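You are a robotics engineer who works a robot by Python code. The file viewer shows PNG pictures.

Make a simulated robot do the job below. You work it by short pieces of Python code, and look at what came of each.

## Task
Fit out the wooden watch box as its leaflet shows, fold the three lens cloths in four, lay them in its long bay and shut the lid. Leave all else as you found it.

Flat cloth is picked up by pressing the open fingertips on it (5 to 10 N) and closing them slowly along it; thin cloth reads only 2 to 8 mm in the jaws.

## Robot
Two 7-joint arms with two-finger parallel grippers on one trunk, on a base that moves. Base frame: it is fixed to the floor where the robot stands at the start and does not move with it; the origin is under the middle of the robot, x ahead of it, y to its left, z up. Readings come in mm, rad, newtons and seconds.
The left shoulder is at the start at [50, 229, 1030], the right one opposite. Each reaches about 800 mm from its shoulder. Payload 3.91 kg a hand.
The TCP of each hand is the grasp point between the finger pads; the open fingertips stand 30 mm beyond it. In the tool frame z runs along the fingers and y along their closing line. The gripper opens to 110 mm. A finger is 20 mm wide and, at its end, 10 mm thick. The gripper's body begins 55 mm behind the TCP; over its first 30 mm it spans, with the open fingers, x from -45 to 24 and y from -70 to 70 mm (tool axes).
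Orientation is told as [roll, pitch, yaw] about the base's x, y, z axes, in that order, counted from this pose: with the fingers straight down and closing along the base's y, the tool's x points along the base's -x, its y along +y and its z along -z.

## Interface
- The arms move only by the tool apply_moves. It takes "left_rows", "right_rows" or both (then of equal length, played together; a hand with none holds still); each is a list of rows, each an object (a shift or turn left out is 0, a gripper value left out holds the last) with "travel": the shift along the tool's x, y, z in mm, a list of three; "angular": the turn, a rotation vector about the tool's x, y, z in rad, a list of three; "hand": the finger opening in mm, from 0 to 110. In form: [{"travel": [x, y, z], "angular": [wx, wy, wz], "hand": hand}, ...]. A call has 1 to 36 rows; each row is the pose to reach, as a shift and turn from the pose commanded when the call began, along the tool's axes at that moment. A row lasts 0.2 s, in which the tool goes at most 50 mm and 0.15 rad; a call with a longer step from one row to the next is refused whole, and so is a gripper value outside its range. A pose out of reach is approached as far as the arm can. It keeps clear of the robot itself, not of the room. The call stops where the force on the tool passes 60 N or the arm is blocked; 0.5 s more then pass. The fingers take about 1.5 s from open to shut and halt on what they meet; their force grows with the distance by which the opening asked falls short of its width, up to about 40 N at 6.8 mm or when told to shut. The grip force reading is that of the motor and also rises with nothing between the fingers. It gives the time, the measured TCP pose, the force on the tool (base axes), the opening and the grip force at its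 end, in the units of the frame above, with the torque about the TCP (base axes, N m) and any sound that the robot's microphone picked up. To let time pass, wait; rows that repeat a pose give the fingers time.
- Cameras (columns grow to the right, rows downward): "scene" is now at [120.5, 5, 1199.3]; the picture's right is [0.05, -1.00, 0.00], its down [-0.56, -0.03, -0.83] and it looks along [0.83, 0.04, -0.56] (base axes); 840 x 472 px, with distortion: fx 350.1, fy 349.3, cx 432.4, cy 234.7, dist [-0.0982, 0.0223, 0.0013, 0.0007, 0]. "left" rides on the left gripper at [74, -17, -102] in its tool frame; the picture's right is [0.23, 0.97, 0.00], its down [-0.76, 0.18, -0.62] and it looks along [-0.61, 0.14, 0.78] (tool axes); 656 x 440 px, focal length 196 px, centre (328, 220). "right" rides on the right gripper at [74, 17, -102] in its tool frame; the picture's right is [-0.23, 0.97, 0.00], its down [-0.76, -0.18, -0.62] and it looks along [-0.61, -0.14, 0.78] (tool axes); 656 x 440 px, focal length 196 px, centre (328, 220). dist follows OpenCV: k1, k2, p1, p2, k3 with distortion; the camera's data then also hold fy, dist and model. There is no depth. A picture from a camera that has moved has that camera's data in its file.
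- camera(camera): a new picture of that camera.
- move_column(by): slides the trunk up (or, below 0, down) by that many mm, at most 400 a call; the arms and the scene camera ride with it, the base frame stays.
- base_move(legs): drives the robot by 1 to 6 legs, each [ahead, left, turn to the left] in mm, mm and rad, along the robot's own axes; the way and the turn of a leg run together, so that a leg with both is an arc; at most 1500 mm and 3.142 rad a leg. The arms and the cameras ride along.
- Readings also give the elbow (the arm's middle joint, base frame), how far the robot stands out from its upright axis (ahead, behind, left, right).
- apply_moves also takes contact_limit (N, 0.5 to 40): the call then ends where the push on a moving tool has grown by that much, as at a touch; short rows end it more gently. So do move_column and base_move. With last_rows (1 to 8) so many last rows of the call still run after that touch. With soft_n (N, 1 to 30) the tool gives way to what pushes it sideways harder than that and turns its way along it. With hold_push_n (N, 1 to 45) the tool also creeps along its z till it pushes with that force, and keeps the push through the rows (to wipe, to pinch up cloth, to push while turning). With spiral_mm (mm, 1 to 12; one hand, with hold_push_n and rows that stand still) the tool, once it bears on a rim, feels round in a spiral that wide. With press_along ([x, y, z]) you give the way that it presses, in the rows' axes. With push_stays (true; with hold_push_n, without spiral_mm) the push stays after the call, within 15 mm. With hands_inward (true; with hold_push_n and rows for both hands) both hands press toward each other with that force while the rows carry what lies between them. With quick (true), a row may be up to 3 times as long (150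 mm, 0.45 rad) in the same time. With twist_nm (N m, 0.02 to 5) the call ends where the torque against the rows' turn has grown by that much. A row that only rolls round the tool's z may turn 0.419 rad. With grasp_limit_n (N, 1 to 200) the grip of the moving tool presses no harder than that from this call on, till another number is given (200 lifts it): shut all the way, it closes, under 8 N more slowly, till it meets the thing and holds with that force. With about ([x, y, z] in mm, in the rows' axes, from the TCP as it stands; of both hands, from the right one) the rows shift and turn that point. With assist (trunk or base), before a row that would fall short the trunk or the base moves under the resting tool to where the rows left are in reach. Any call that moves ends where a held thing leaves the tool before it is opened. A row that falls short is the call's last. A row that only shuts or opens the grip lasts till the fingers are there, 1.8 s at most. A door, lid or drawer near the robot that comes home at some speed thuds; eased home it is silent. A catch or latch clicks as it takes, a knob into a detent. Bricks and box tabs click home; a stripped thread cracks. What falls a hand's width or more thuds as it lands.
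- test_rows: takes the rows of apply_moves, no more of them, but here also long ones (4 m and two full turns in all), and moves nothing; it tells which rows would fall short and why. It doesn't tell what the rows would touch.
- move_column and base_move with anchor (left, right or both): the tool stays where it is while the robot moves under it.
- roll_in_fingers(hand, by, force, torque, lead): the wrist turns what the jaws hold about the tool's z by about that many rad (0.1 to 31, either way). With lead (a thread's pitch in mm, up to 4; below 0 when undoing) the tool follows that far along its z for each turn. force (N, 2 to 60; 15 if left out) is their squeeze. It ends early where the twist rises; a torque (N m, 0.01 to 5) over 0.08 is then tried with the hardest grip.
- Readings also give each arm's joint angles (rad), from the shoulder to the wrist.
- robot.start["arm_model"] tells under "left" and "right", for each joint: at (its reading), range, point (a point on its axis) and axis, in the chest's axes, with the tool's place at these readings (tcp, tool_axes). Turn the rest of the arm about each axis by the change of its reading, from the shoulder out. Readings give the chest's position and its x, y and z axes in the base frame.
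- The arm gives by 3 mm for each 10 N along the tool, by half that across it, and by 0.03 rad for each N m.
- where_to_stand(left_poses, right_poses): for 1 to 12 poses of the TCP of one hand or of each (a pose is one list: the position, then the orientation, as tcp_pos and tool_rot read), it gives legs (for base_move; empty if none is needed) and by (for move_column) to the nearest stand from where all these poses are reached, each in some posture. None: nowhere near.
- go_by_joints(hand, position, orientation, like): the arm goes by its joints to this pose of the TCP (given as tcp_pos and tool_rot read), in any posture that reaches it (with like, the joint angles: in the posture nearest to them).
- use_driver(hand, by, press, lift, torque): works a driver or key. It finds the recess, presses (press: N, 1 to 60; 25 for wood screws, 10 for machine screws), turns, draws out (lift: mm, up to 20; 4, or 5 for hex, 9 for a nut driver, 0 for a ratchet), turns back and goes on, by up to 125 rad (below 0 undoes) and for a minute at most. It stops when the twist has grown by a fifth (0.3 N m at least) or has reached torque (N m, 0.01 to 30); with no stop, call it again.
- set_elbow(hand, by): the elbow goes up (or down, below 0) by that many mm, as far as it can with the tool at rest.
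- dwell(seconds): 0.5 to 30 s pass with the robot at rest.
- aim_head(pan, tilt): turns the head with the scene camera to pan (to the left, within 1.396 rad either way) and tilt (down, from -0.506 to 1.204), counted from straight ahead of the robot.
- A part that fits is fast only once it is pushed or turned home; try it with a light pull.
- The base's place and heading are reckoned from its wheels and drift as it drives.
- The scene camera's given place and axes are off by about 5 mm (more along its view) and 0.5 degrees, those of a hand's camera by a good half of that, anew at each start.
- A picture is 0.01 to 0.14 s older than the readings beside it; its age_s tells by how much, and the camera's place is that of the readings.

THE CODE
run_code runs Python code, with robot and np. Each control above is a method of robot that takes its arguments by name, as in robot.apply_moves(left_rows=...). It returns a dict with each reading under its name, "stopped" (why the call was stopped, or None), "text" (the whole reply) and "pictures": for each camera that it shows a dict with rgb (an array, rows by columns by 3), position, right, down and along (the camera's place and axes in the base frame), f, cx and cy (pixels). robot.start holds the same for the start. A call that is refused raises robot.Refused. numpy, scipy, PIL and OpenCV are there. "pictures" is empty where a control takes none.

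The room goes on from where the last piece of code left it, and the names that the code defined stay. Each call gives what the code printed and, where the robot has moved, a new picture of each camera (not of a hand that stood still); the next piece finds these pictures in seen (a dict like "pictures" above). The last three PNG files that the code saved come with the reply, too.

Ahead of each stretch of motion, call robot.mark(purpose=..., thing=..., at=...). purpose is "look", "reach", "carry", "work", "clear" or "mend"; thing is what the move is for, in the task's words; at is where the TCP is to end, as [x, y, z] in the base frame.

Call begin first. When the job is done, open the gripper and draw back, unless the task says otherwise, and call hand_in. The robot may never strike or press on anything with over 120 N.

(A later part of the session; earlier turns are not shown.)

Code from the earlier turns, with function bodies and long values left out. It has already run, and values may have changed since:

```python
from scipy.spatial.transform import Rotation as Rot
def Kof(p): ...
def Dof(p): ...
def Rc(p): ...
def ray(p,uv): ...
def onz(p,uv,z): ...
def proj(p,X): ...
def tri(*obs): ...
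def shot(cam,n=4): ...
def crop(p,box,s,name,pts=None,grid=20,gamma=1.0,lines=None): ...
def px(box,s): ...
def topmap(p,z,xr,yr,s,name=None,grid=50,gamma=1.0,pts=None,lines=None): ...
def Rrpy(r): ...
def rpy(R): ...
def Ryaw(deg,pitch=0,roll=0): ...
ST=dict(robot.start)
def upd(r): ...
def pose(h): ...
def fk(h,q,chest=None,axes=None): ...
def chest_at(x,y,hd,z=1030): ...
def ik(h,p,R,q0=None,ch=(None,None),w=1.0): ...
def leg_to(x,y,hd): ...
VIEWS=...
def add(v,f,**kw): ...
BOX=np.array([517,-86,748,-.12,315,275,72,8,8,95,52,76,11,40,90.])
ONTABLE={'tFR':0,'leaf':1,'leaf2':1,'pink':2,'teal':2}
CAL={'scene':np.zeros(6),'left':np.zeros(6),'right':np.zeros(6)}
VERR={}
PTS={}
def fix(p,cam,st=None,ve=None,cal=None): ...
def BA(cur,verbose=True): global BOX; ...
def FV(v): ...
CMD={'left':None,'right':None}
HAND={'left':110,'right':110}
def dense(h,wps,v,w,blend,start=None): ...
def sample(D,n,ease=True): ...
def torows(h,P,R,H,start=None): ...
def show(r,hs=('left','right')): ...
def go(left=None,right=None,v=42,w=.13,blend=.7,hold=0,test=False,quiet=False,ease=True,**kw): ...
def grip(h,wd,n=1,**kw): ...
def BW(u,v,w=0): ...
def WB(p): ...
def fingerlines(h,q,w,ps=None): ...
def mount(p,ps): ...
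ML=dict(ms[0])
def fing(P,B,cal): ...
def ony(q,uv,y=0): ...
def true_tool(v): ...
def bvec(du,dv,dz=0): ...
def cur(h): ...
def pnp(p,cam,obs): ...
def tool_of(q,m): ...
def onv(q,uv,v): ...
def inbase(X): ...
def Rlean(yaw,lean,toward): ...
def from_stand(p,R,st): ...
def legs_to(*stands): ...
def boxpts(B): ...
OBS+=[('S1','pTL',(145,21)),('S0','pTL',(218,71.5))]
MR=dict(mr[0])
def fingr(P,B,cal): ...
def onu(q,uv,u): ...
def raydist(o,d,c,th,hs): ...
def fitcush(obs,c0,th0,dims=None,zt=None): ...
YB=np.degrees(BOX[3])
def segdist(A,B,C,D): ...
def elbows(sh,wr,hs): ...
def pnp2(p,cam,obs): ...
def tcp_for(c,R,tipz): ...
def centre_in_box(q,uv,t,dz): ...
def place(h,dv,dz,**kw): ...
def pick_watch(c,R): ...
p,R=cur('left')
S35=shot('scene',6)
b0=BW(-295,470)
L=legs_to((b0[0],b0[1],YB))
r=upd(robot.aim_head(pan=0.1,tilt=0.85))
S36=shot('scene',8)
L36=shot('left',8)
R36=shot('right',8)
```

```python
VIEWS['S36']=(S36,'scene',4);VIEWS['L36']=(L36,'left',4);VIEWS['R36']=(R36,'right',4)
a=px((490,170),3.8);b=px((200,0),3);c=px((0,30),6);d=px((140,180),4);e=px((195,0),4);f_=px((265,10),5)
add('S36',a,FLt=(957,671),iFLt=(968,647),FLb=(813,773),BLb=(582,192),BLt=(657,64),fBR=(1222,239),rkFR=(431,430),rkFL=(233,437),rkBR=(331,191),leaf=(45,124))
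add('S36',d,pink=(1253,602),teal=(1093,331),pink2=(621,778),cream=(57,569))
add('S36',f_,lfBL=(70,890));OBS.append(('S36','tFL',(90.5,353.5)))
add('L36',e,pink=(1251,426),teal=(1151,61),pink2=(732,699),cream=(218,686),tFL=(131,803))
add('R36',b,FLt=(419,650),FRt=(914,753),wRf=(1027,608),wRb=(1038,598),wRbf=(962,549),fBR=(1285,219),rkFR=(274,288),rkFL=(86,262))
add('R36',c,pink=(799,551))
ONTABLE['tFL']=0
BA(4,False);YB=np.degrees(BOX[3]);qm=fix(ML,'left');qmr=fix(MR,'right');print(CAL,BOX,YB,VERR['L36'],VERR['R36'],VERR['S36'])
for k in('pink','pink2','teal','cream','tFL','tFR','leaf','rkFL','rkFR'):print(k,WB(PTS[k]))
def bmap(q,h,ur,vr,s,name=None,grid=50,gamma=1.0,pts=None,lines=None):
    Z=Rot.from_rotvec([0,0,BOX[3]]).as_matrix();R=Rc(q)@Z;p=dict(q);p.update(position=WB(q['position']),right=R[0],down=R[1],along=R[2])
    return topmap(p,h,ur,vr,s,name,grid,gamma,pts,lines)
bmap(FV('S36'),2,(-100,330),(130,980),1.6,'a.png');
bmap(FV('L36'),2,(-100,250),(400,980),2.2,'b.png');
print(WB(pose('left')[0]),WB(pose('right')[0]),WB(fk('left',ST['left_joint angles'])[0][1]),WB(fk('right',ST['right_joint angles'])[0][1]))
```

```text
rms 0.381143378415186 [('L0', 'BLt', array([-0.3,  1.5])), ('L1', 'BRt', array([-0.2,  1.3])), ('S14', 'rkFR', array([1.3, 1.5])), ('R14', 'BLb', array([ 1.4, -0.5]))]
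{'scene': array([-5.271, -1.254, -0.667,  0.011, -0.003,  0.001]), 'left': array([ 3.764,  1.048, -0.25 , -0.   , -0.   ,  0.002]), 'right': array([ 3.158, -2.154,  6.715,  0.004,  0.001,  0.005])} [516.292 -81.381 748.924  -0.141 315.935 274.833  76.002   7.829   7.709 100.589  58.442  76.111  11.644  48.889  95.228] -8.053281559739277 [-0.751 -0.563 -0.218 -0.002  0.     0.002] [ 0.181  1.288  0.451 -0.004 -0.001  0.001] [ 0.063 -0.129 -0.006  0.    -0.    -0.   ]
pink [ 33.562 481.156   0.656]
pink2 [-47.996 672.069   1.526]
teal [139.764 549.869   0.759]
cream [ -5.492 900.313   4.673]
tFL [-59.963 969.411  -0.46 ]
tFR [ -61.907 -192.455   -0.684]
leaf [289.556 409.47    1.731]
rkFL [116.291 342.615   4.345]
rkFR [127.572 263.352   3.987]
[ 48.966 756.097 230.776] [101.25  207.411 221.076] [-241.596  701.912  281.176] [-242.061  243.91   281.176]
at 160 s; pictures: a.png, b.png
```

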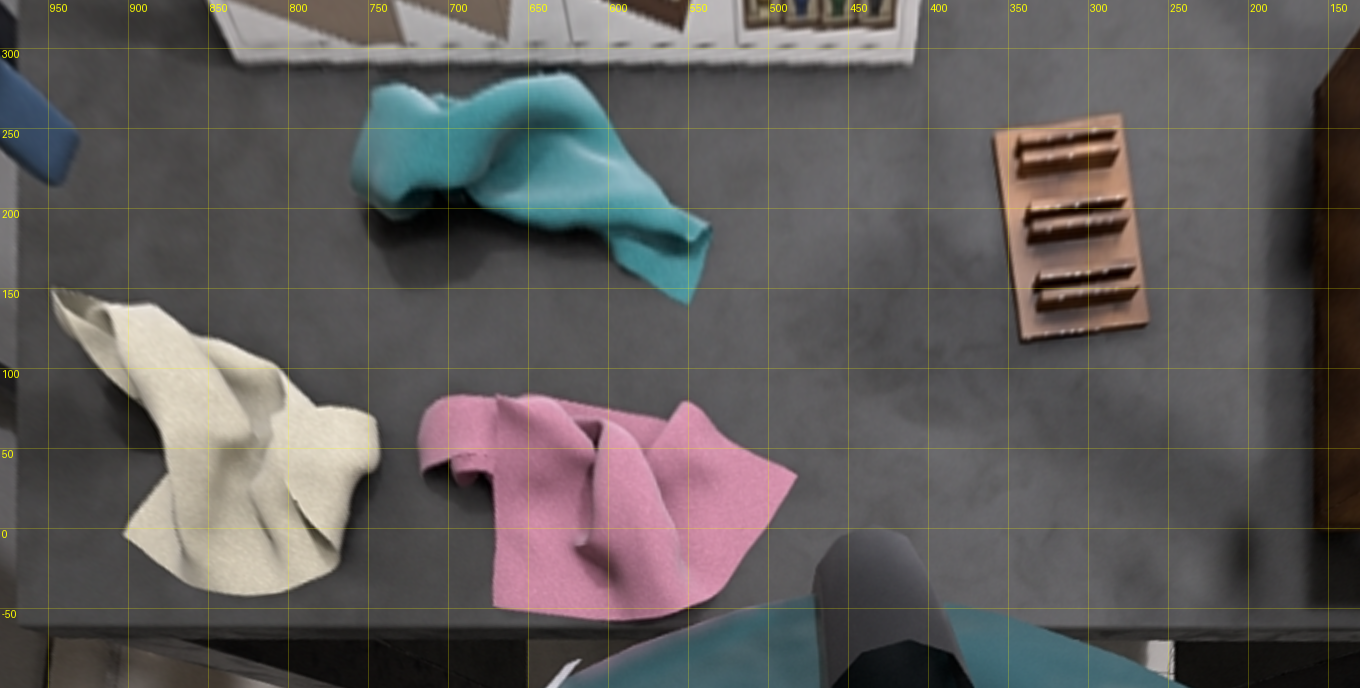

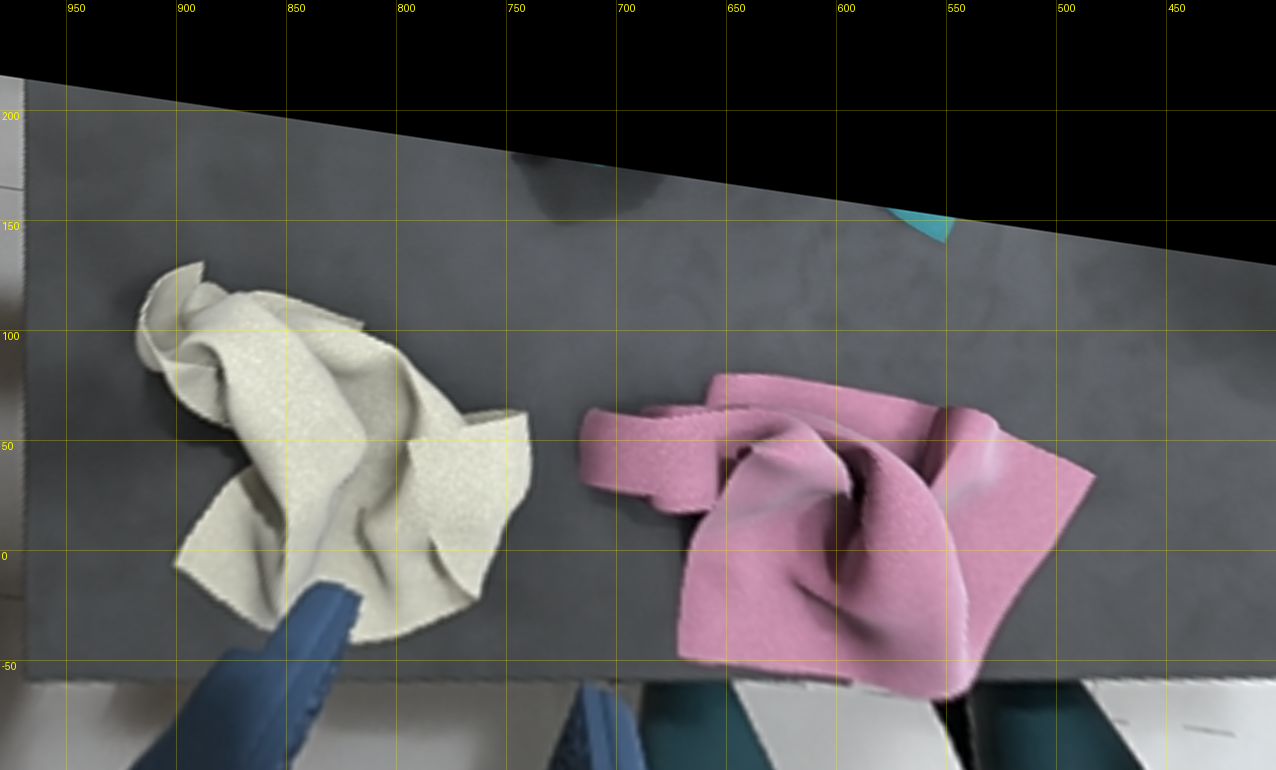

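```python
def RB_(yaw,lean=0,toward=0): return Rlean(yaw+YB,lean,toward+YB)
def rep(hs=('left','right')):
    for h in hs:
        p,R=pose(h);print(h,'box',WB(p).round(1),'yaw',round((np.degrees(rpy(R)[2])-YB)%360,1),'w',ST[h+'_gripper_width'],'F',ST[h+'_force'],'el',WB(ST[h+'_elbow']).round())
robot.mark(purpose='reach',thing='pink lens cloth, right corner',at=[float(x) for x in BW(33,520,31)])
rw=[(BW(70,400,160),RB_(280),44),(BW(33,518,85),RB_(320),44),(BW(33,520,55),RB_(322),44,15)]
lw=[(BW(20,770,170),RB_(268),44)]
S=go(left=lw,right=rw,test=True)
```

```text
19 rows; every row is in reach
at 160 s; pictures: scene
```

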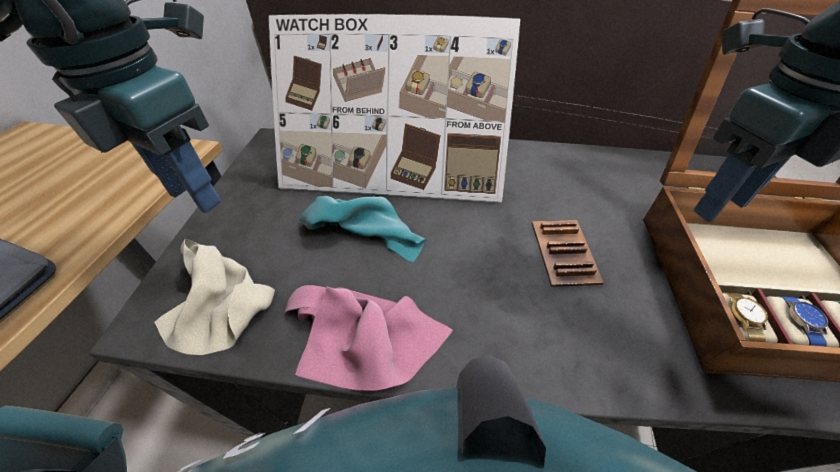

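```python
r=go(left=lw,right=rw)
def touch(hs,depth=32,lim=3):
    r=go(**{h:[(cur(h)[0]-[0,0,depth],cur(h)[1])] for h in hs},v=4.5,contact_limit=lim,blend=0,ease=False,quiet=True);print('touch:',r['stopped']);rep(hs);return r
r=touch(['right'])
R37=shot('right',6);crop(R37,(200,60,460,260),4.5,'a.png',gamma=.8)
```

```text
t 163.8 stopped: None
  left [643.7, 678.3, 918.8] [   0.1    0.1 -100.1] F [-0.3, 0.3, 0.7] T [-0.06, -0.04, 0.0] w 44.2 g 0.0 q [ 1.66  1.37 -1.35  2.32 -1.35  1.78  2.51] el [498.0, 933.3, 1042.1]
  right [621.5, 429.0, 803.4] [  0.1   0.1 -46.1] F [-0.1, -0.4, -0.3] T [0.09, -0.05, 0.01] w 45.1 g 0.0 q [ 1.53  0.13 -1.65  1.88 -1.64  1.5  -0.73] el [614.0, 129.0, 1015.9]
   ["left joints allow a turn about the tool's z of: [5.411, -0.349]", "right joints allow a turn about the tool's z of: [3.665, -2.269]", 'stops so far: 1']
touch: stopped in row 7 (right hand): the force on the tool changed by as much as was asked; the commanded pose now lies on the row's line, as far along as the tool got
right box [ 32.7 520.2  33.1] yaw 321.9 w 44.0 F [0.2, 0.2, 1.0] el [ 66. 223. 256.]
at 166 s; pictures: scene, right, left, a.png
```

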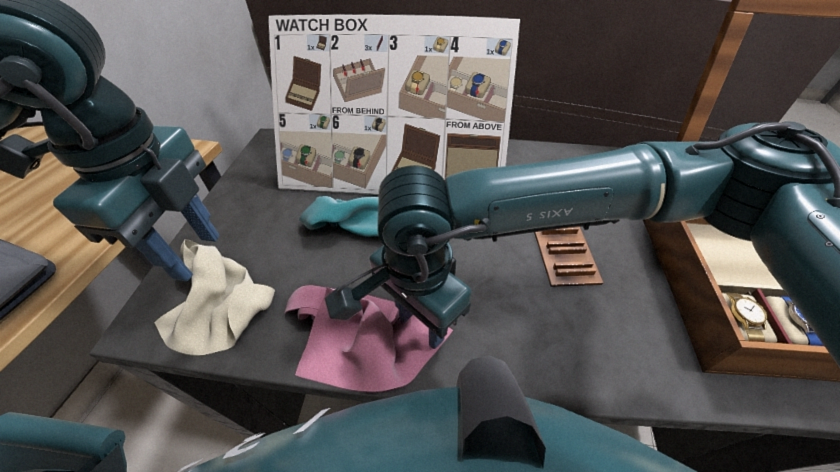

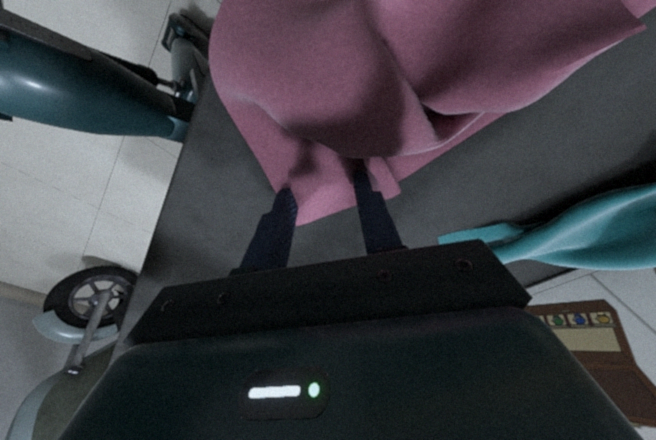

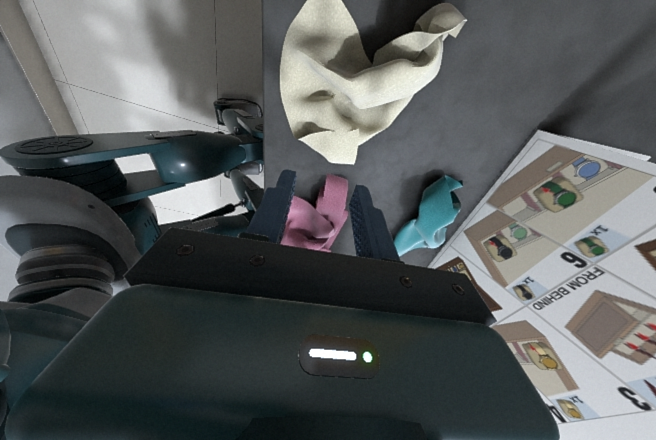

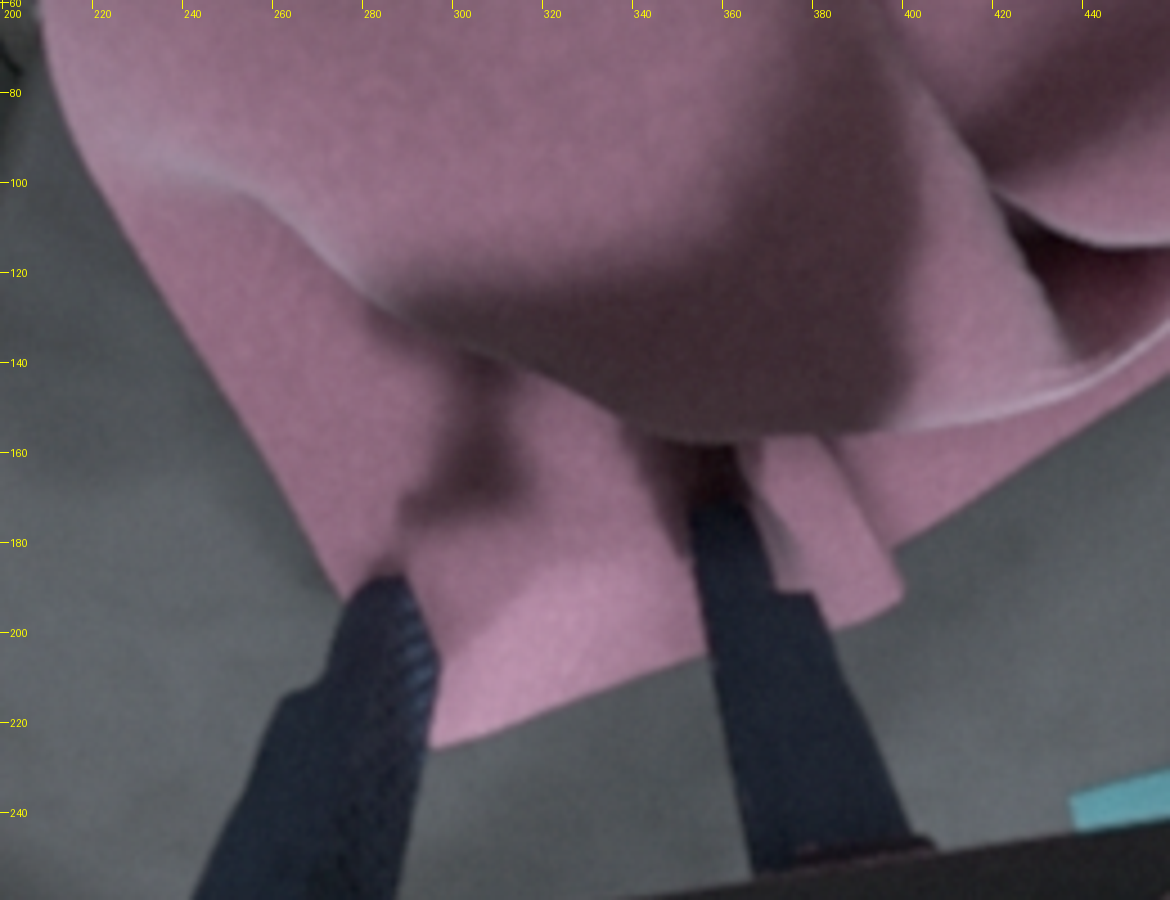

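```python
def pinch(hs,push=7,step=4.4,lim=200):
    w0=max(HAND[h] for h in hs);n=int(np.ceil(w0/step))
    rows={h+'_rows':[dict(hand=float(HAND[h]))]*3+[dict(hand=float(HAND[h]*(1-(i+1)/n))) for i in range(n)]+[dict(hand=0.)]*2 for h in hs}
    r=upd(robot.apply_moves(**rows,hold_push_n=push,grasp_limit_n=lim))
    for h in hs: HAND[h]=0;CMD[h]=None
    show(r,hs);rep(hs);return r
robot.mark(purpose='work',thing='pink lens cloth, pinch its right corner',at=[float(x) for x in BW(33,520,31)])
r=pinch(['right'])
R38=shot('right',6);crop(R38,(200,60,460,260),4.5,'a.png',gamma=.7)
```

```text
t 179.2 stopped: None
  right [620.9, 428.3, 781.6] [  0.    0.1 -46. ] F [-0.6, -1.1, 7.1] T [0.01, 0.0, 0.0] w 7.0 g 17.3 q [ 1.49  0.13 -1.69  1.87 -1.68  1.47 -0.73] el [613.2, 129.0, 1004.0]
   ["right joints allow a turn about the tool's z of: [3.84, -2.269]", 'stops so far: 1']
right box [ 32.2 519.3  32.7] yaw 322.0 w 7.0 F [-0.6, -1.1, 7.1] el [ 66. 222. 255.]
at 179 s; pictures: scene, right, a.png
```

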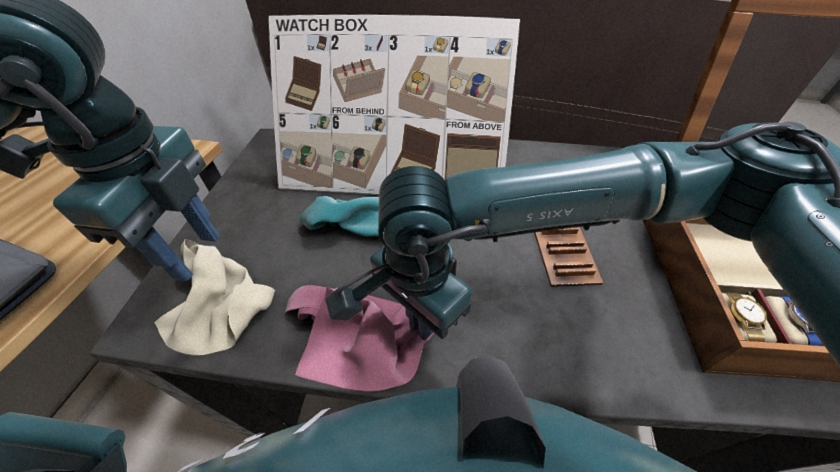

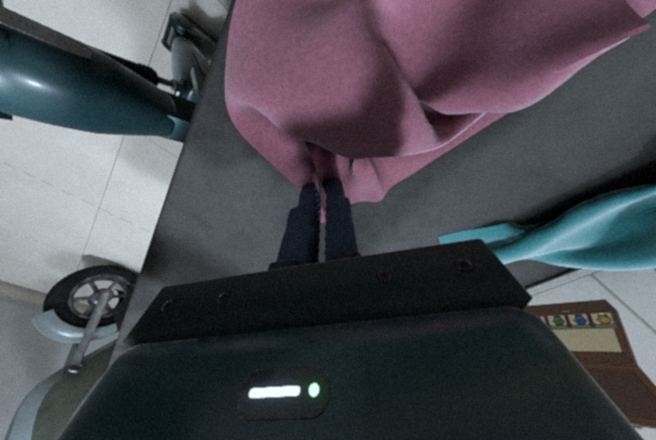

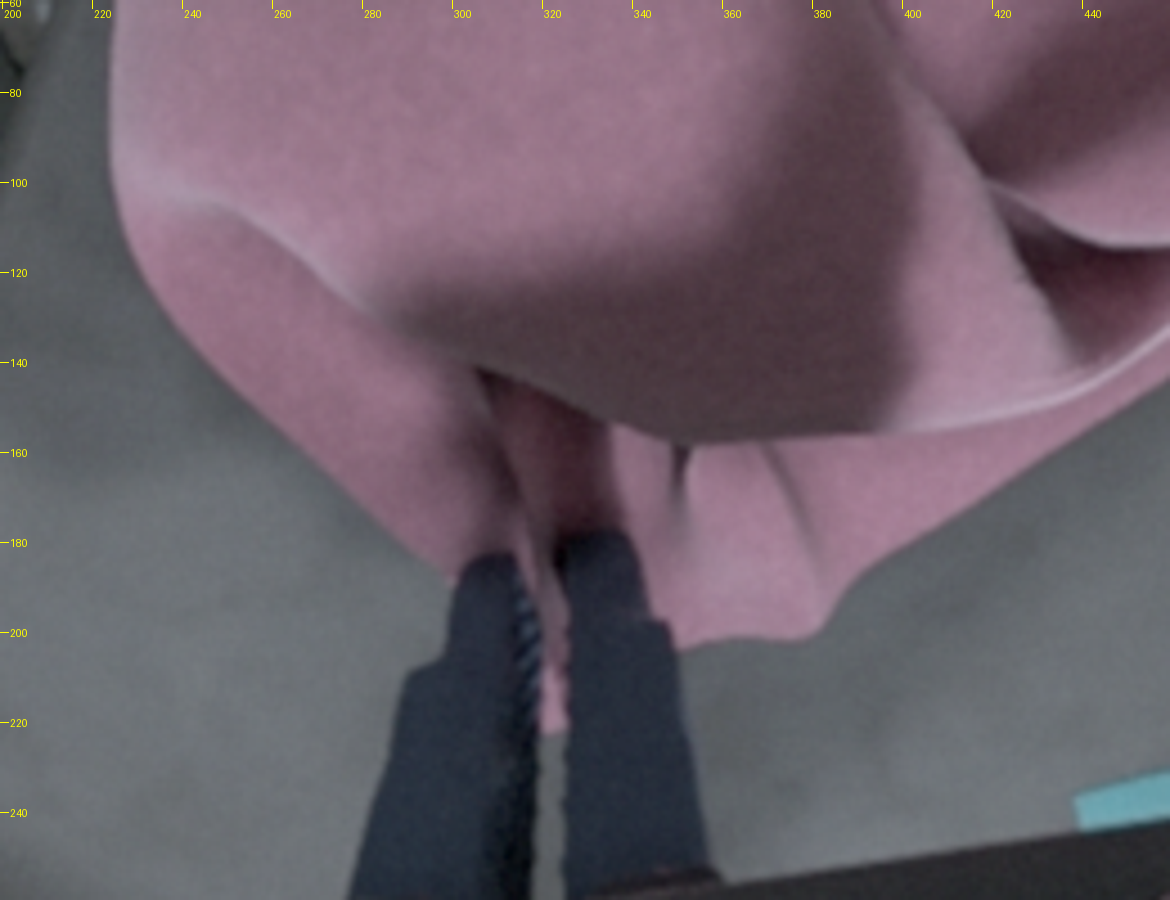

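```python
robot.mark(purpose='work',thing='pink lens cloth, spread its near edge',at=[float(x) for x in BW(-8,462,65)])
p,R=cur('right')
def go2(**kw):
    return go(**kw)
rw=[(p+[0,0,20],R,None,8),(BW(-8,462,62),RB_(272),None,18)]
lw=[(BW(-15,690,110),RB_(266),44)]
r=go(left=lw,right=rw,blend=.5);rep()
S39=shot('scene',4);L39=shot('left',6);R39=shot('right',4)
bmap(fix(L39,'left'),2,(-100,200),(400,800),3,'a.png');
crop(R39,(130,20,530,260),3,'b.png',gamma=.7)
```

```text
t 181.7 stopped: None
  left [598.2, 603.7, 859.3] [   0.2    0.3 -102.2] F [-0.2, 0.1, 0.4] T [-0.02, -0.03, 0.0] w 44.2 g 0.1 q [ 1.53  1.15 -1.44  2.51 -1.51  1.64  2.86] el [556.1, 900.1, 1026.9]
  right [573.9, 377.1, 808.2] [  0.3  -0.4 -96. ] F [0.2, -0.1, -0.1] T [0.0, 0.05, 0.04] w 2.0 g 39.7 q [ 1.51  0.3  -1.64  2.16 -1.67  1.54  0.26] el [598.9, 79.1, 1010.8]
   ["left joints allow a turn about the tool's z of: [5.76, 0.0]", "right joints allow a turn about the tool's z of: [2.793, -3.142]", 'stops so far: 1']
left box [-14.9 689.8 110.4] yaw 265.8 w 44.2 F [-0.2, 0.1, 0.4] el [-98. 977. 278.]
right box [ -7.2 462.   59.3] yaw 272.1 w 2.0 F [0.2, -0.1, -0.1] el [ 59. 170. 262.]
at 182 s; pictures: scene, right, left, a.png, b.png
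```

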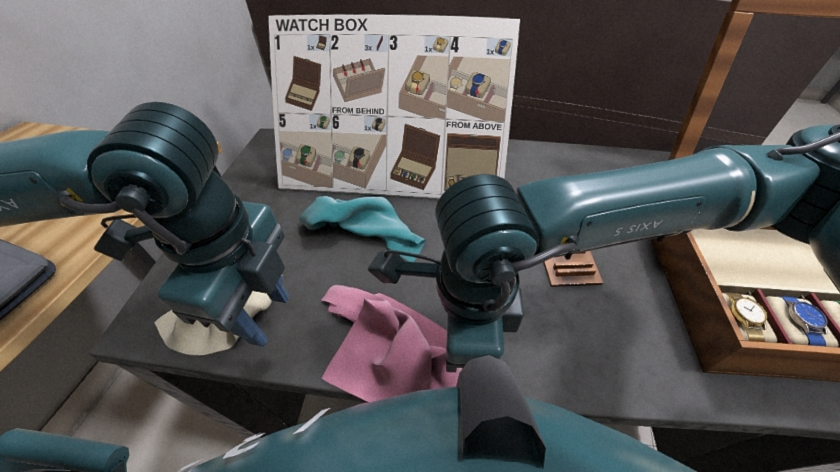

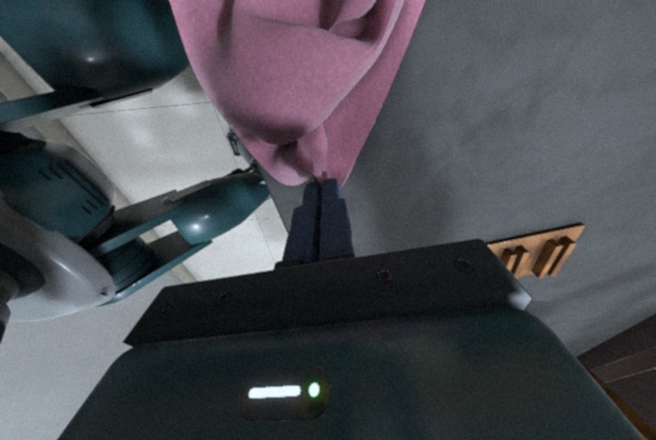

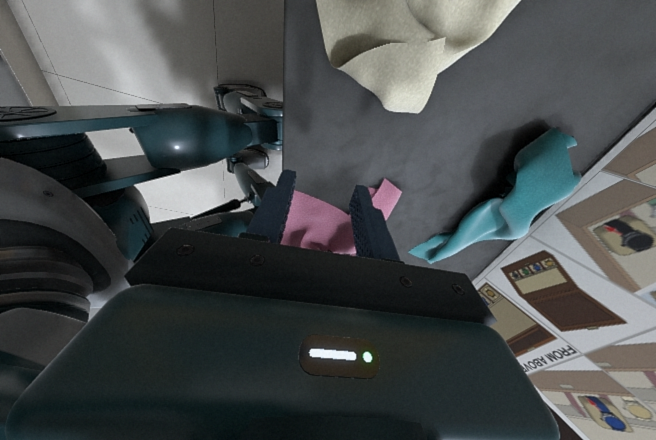

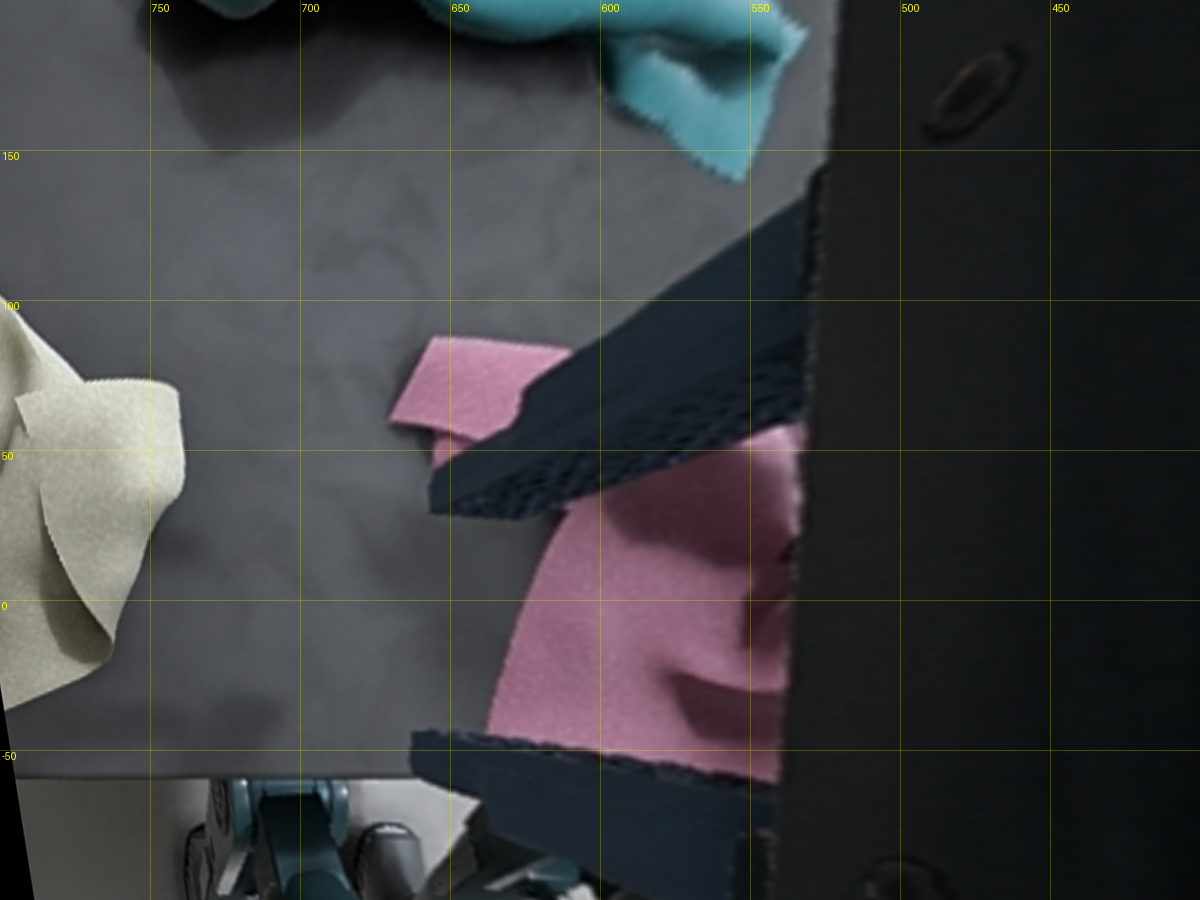

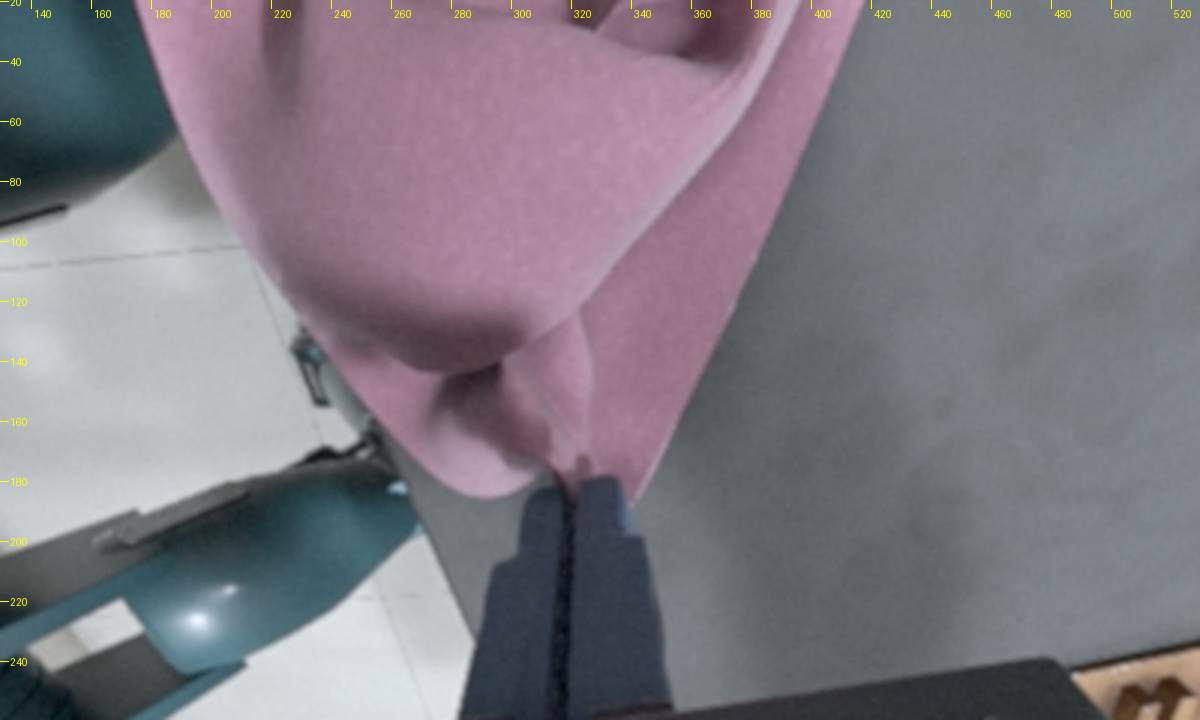

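```python
bmap(fix(S39,'scene'),2,(-100,200),(400,800),3,'a.png');
crop(S39,(300,270,480,410),7,'b.png',gamma=.8)
```

```text
at 182 s; pictures: a.png, b.png
```

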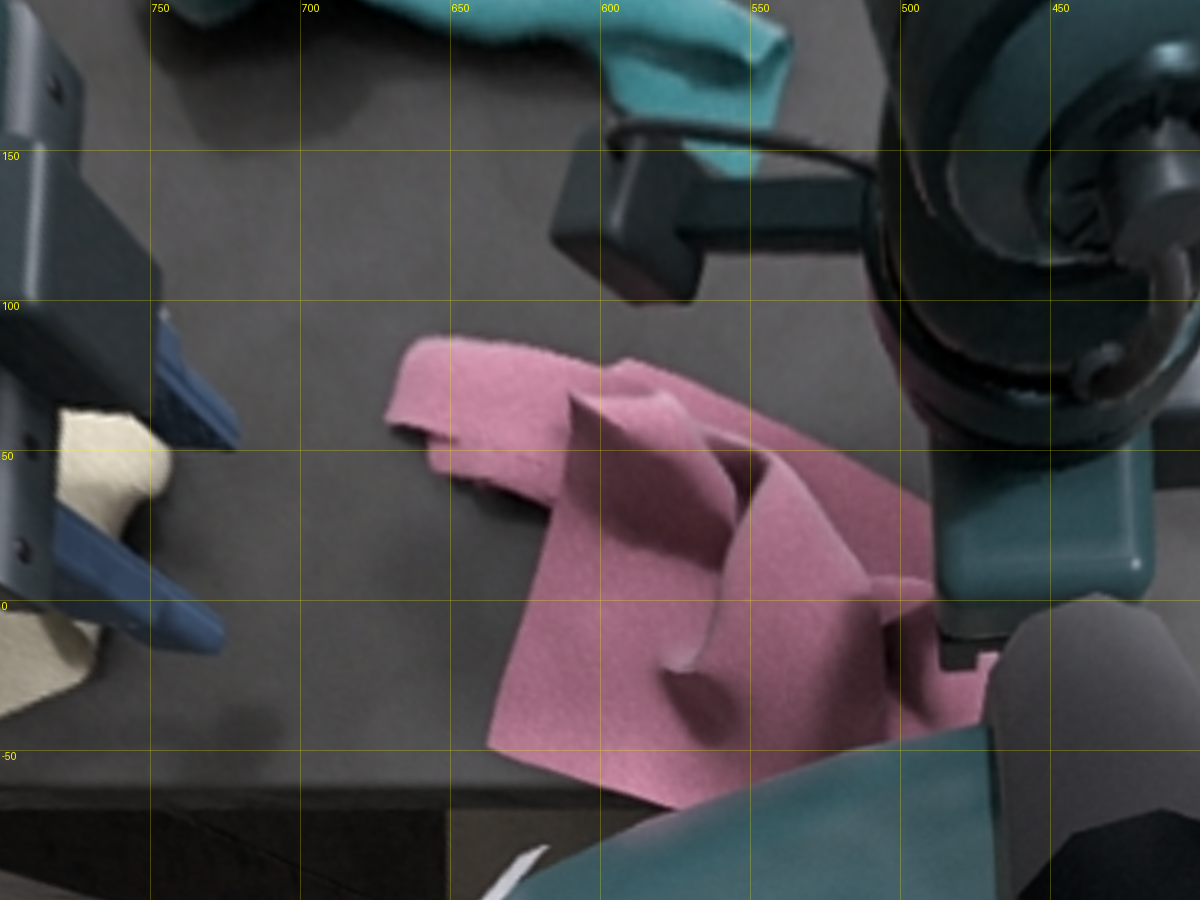

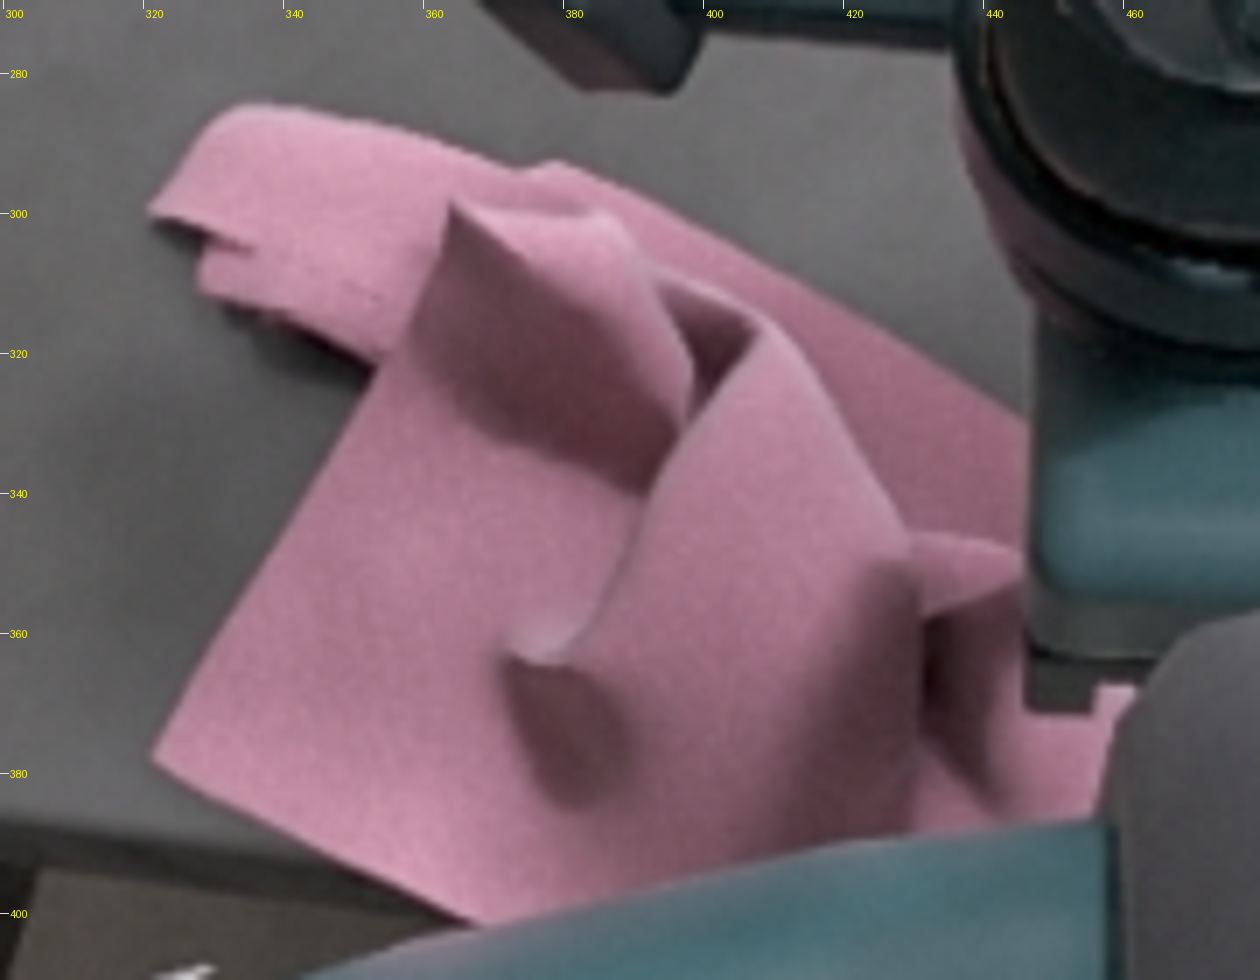

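```python
def tipw(u,v,h,R): return BW(u,v,h)-R[:,2]*30
robot.mark(purpose='reach',thing='pink lens cloth, left corner',at=[float(x) for x in BW(-25,609,32)])
Rr=RB_(270,20,-90);Rl=RB_(251)
r=go(left=[(BW(-25,615,85),Rl,44),(BW(-25,609,50),Rl,44,14)],right=[(tipw(-7,462,30,Rr),Rr)],v=25);rep()
r=touch(['left'],26)
L40=shot('left',4);crop(L40,(200,60,460,260),4.5,'a.png',gamma=.8)
```

```text
t 183.6 stopped: None
  left [576.5, 524.5, 798.0] [   0.     0.1 -117.1] F [-0.1, -0.1, 0.2] T [0.02, -0.01, 0.0] w 44.2 g 0.0 q [ 1.41  0.79 -1.6   2.47 -1.75  1.57  2.92] el [630.8, 819.9, 991.9]
  right [573.1, 367.1, 804.4] [  0.1  19.9 -97.9] F [-0.2, -0.4, -0.1] T [0.03, -0.03, 0.03] w 2.0 g 39.5 q [ 1.38  0.59 -1.57  2.32 -1.82  1.26  0.17] el [550.0, 3.1, 977.9]
   ["left joints allow a turn about the tool's z of: [5.934, 0.0]", "right joints allow a turn about the tool's z of: [3.142, -3.142]", 'stops so far: 1']
left box [-25.3 608.3  49.1] yaw 250.9 w 44.2 F [-0.1, -0.1, 0.2] el [-13. 908. 243.]
right box [ -6.6 452.   55.5] yaw 270.1 w 2.0 F [-0.2, -0.4, -0.1] el [ 22.  88. 229.]
touch: stopped in row 6 (left hand): the force on the tool changed by as much as was asked; the commanded pose now lies on the row's line, as far along as the tool got
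left box [-24.7 608.9  31.7] yaw 250.9 w 44.2 F [0.2, 0.7, 1.1] el [-15. 909. 232.]
at 185 s; pictures: scene, right, left, a.png
```

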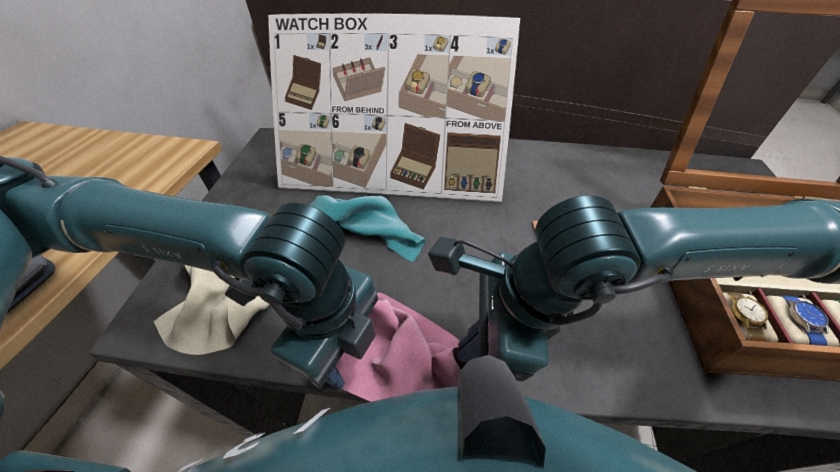

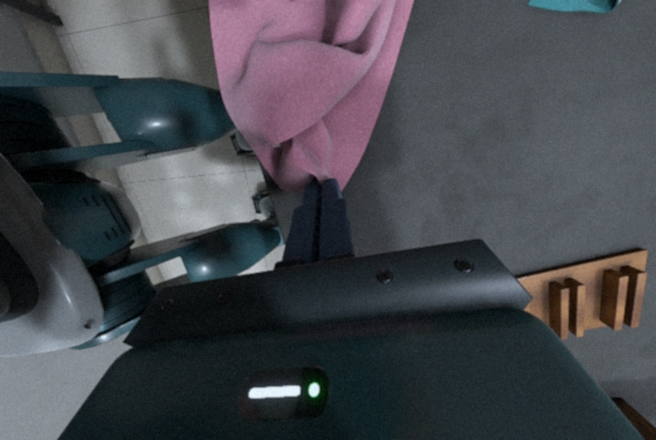

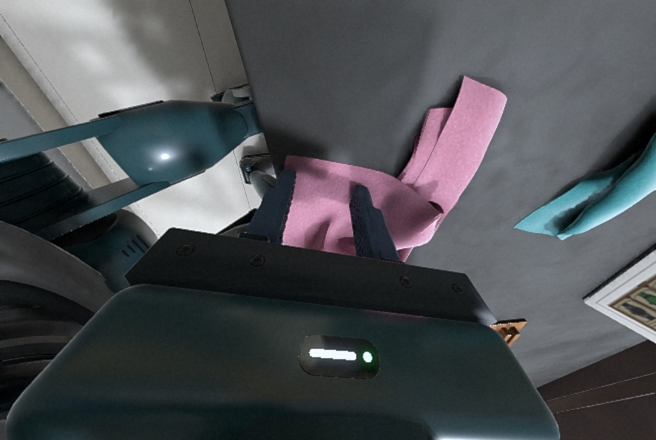

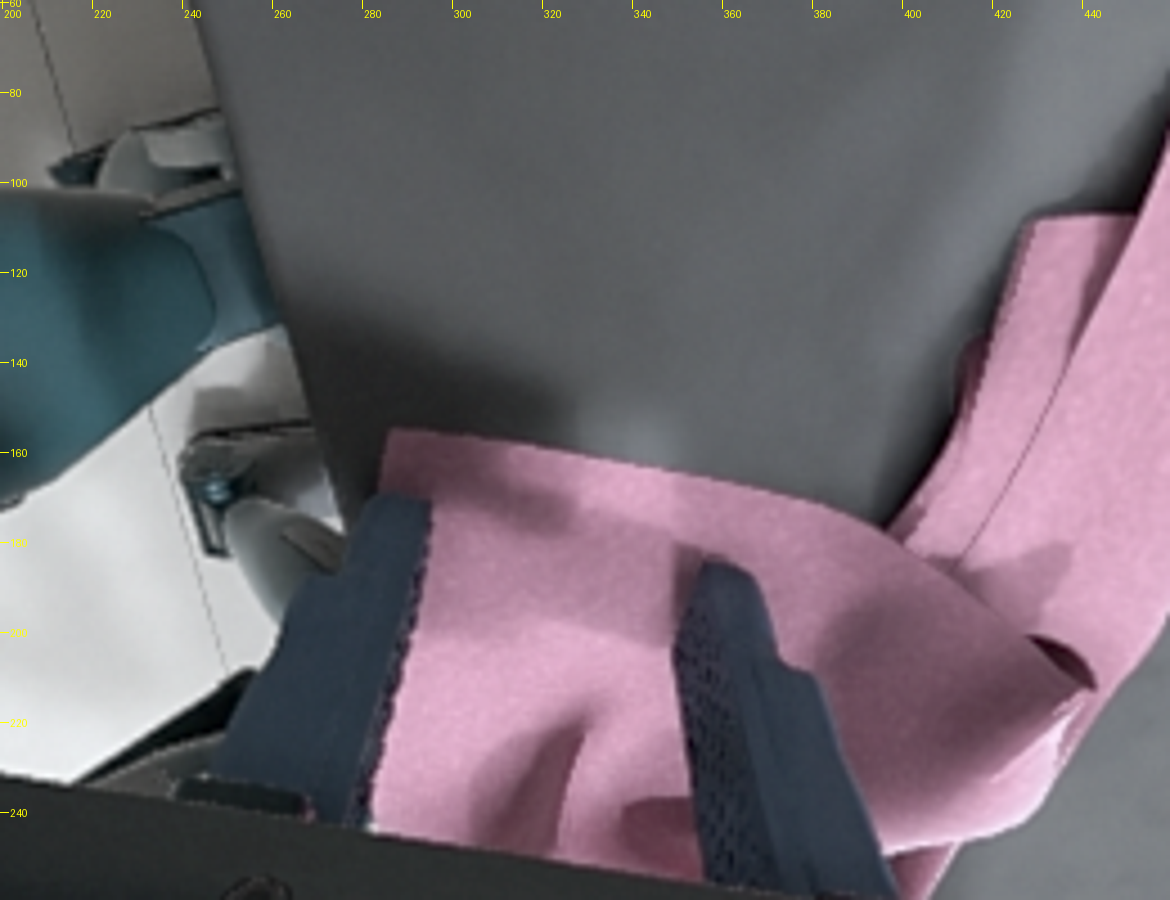

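```python
def pinch(hs,push=7,n=3):
    rows={h+'_rows':[dict(hand=float(HAND[h]))]*3+[dict(hand=float(HAND[h]*(1-(i+1)/n))) for i in range(n)] for h in hs}
    r=upd(robot.apply_moves(**rows,hold_push_n=push,grasp_limit_n=200))
    for h in hs: HAND[h]=0;CMD[h]=None
    show(r,hs);rep(hs);return r
robot.mark(purpose='work',thing='pink lens cloth, pinch its left corner',at=[float(x) for x in BW(-25,609,31)])
r=pinch(['left'])
L41=shot('left',4);crop(L41,(200,60,460,260),4.5,'a.png',gamma=.8)
Rl2=RB_(268,12,90);Rr2=RB_(270,12,-90)
lw=[(tipw(-15,625,40,RB_(252,5,90)),RB_(252,5,90),None,15),(tipw(40,680,130,Rl2),Rl2),(tipw(50,688,240,Rl2),Rl2)]
rw=[(tipw(-2,465,50,Rr),Rr,None,6),(tipw(40,497,130,Rr2),Rr2),(tipw(50,500,240,Rr2),Rr2)]
S=go(left=lw,right=rw,v=28,test=True)
```

```text
t 187.7 stopped: None
  left [576.4, 524.7, 780.4] [  -0.1    0.3 -117.2] F [-0.9, 1.1, 8.5] T [0.0, -0.02, 0.0] w 2.2 g 33.5 q [ 1.37  0.79 -1.63  2.45 -1.82  1.56  2.91] el [629.0, 819.9, 981.1]
   ["left joints allow a turn about the tool's z of: [5.934, -0.175]", 'stops so far: 1']
left box [-25.4 608.5  31.5] yaw 250.8 w 2.2 F [-0.9, 1.1, 8.5] el [-15. 908. 232.]
13 rows; every row is in reach
at 188 s; pictures: scene, left, a.png
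```

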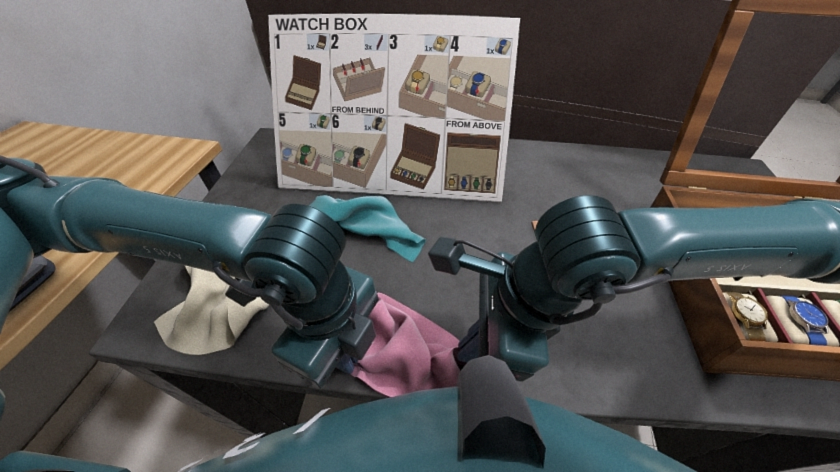

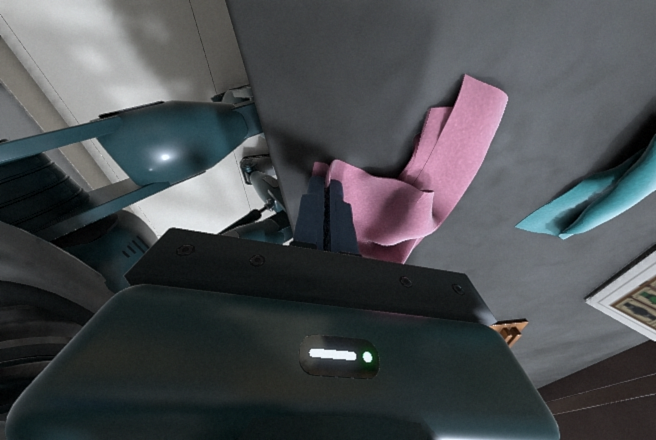

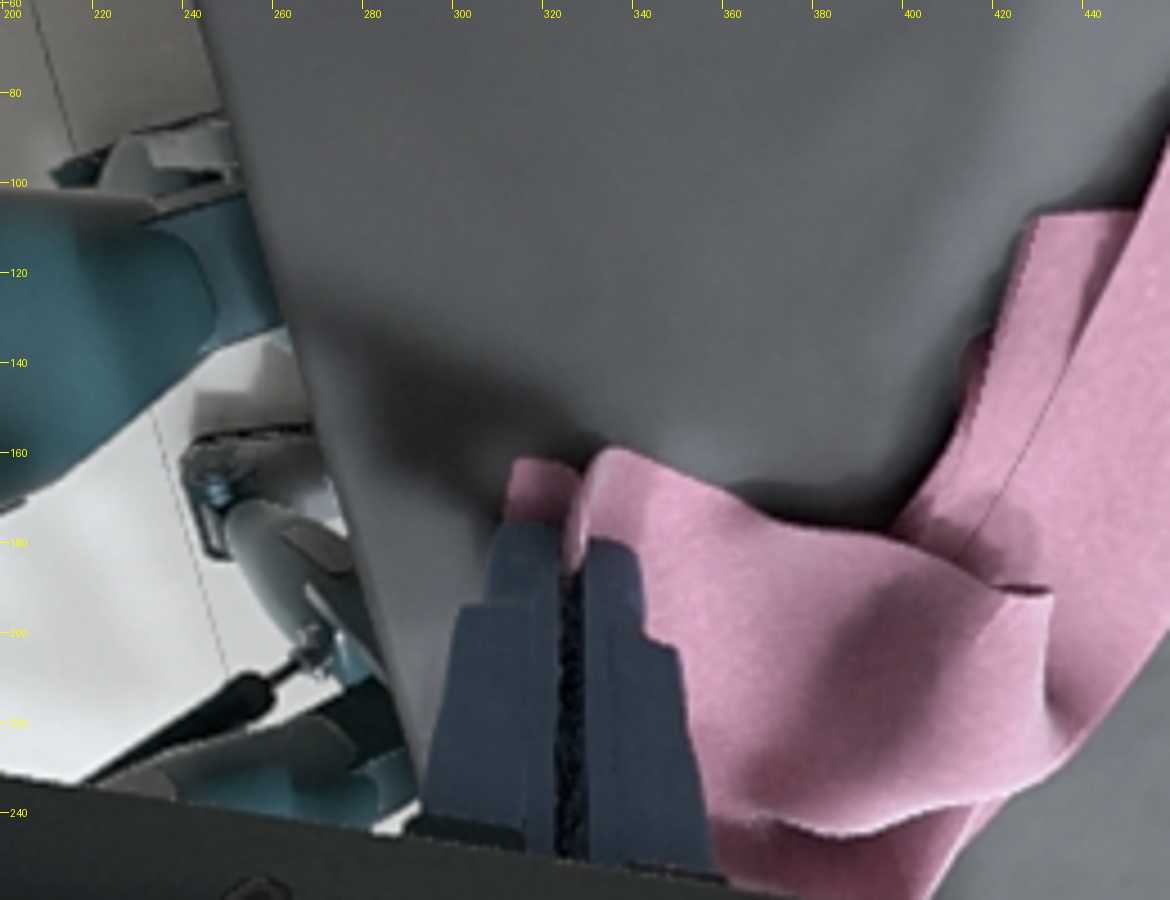

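```python
def go2(lw,rw,v=28,w=.12,blend=.6,hold=0,test=False,quiet=False,**kw):
    # both hands share one clock; a waypoint is (pos,R[,hand[,speed]])
    st={h:cur(h) for h in('left','right')};prev=dict(st);W={'left':[],'right':[]};ph=dict(HAND)
    for a,b in zip(lw,rw):
        dt=1e-2;vv=a[3] if len(a)>3 else v
        for h,x in(('left',a),('right',b)):
            hh=x[2] if len(x)>2 and x[2] is not None else ph[h]
            dt=max(dt,np.linalg.norm(x[0]-prev[h][0])/vv,Rot.from_matrix(prev[h][1].T@x[1]).magnitude()/w,abs(hh-ph[h])/16)
        for h,x in(('left',a),('right',b)):
            p=np.array(x[0],float)
            if np.linalg.norm(p-prev[h][0])<1e-3: p=p+[0,0,2e-3]
            hh=x[2] if len(x)>2 and x[2] is not None else ph[h]
            W[h].append((p,x[1],hh,np.linalg.norm(p-prev[h][0])/dt));prev[h]=(p,x[1]);ph[h]=hh
    return go(left=W['left'],right=W['right'],v=v,w=w*1.001,blend=blend,hold=hold,test=test,quiet=quiet,**kw)
def tip(h):
    p,R=pose(h);return WB(p+30*R[:,2])
robot.mark(purpose='work',thing='pink lens cloth, lift and spread',at=[float(x) for x in BW(50,690,270)])
r=go2(lw,rw,v=26);rep();print(tip('left'),tip('right'))
S42=shot('scene',4);L42=shot('left',4)
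crop(S42,(150,60,560,400),3,'a.png',gamma=.8)
```

```text
t 190.8 stopped: None
  left [662.0, 600.3, 1016.6] [   0.6  -12.2 -100.2] F [-0.4, 0.1, 0.1] T [0.0, -0.05, 0.0] w 2.2 g 33.3 q [ 1.79  1.1  -1.2   2.1  -1.08  1.8   2.67] el [564.0, 891.0, 1071.0]
  right [634.9, 401.1, 1016.4] [  0.3  12.1 -98. ] F [-0.1, -0.1, 0.2] T [-0.02, 0.0, 0.03] w 2.0 g 40.3 q [ 1.8   0.3  -1.24  1.85 -1.25  1.67  0.06] el [590.0, 79.9, 1105.1]
   ["left joints allow a turn about the tool's z of: [5.76, -0.349]", "right joints allow a turn about the tool's z of: [4.014, -3.142]", 'stops so far: 1']
left box [ 48.8 695.4 267.7] yaw 267.8 w 2.2 F [-0.4, 0.1, 0.1] el [-89. 969. 322.]
right box [ 49.8 494.3 267.5] yaw 270.0 w 2.0 F [-0.1, -0.1, 0.2] el [ 50. 170. 356.]
[ 48.833 689.023 238.356] [ 49.994 500.622 238.142]
at 192 s; pictures: scene, right, left, a.png
```

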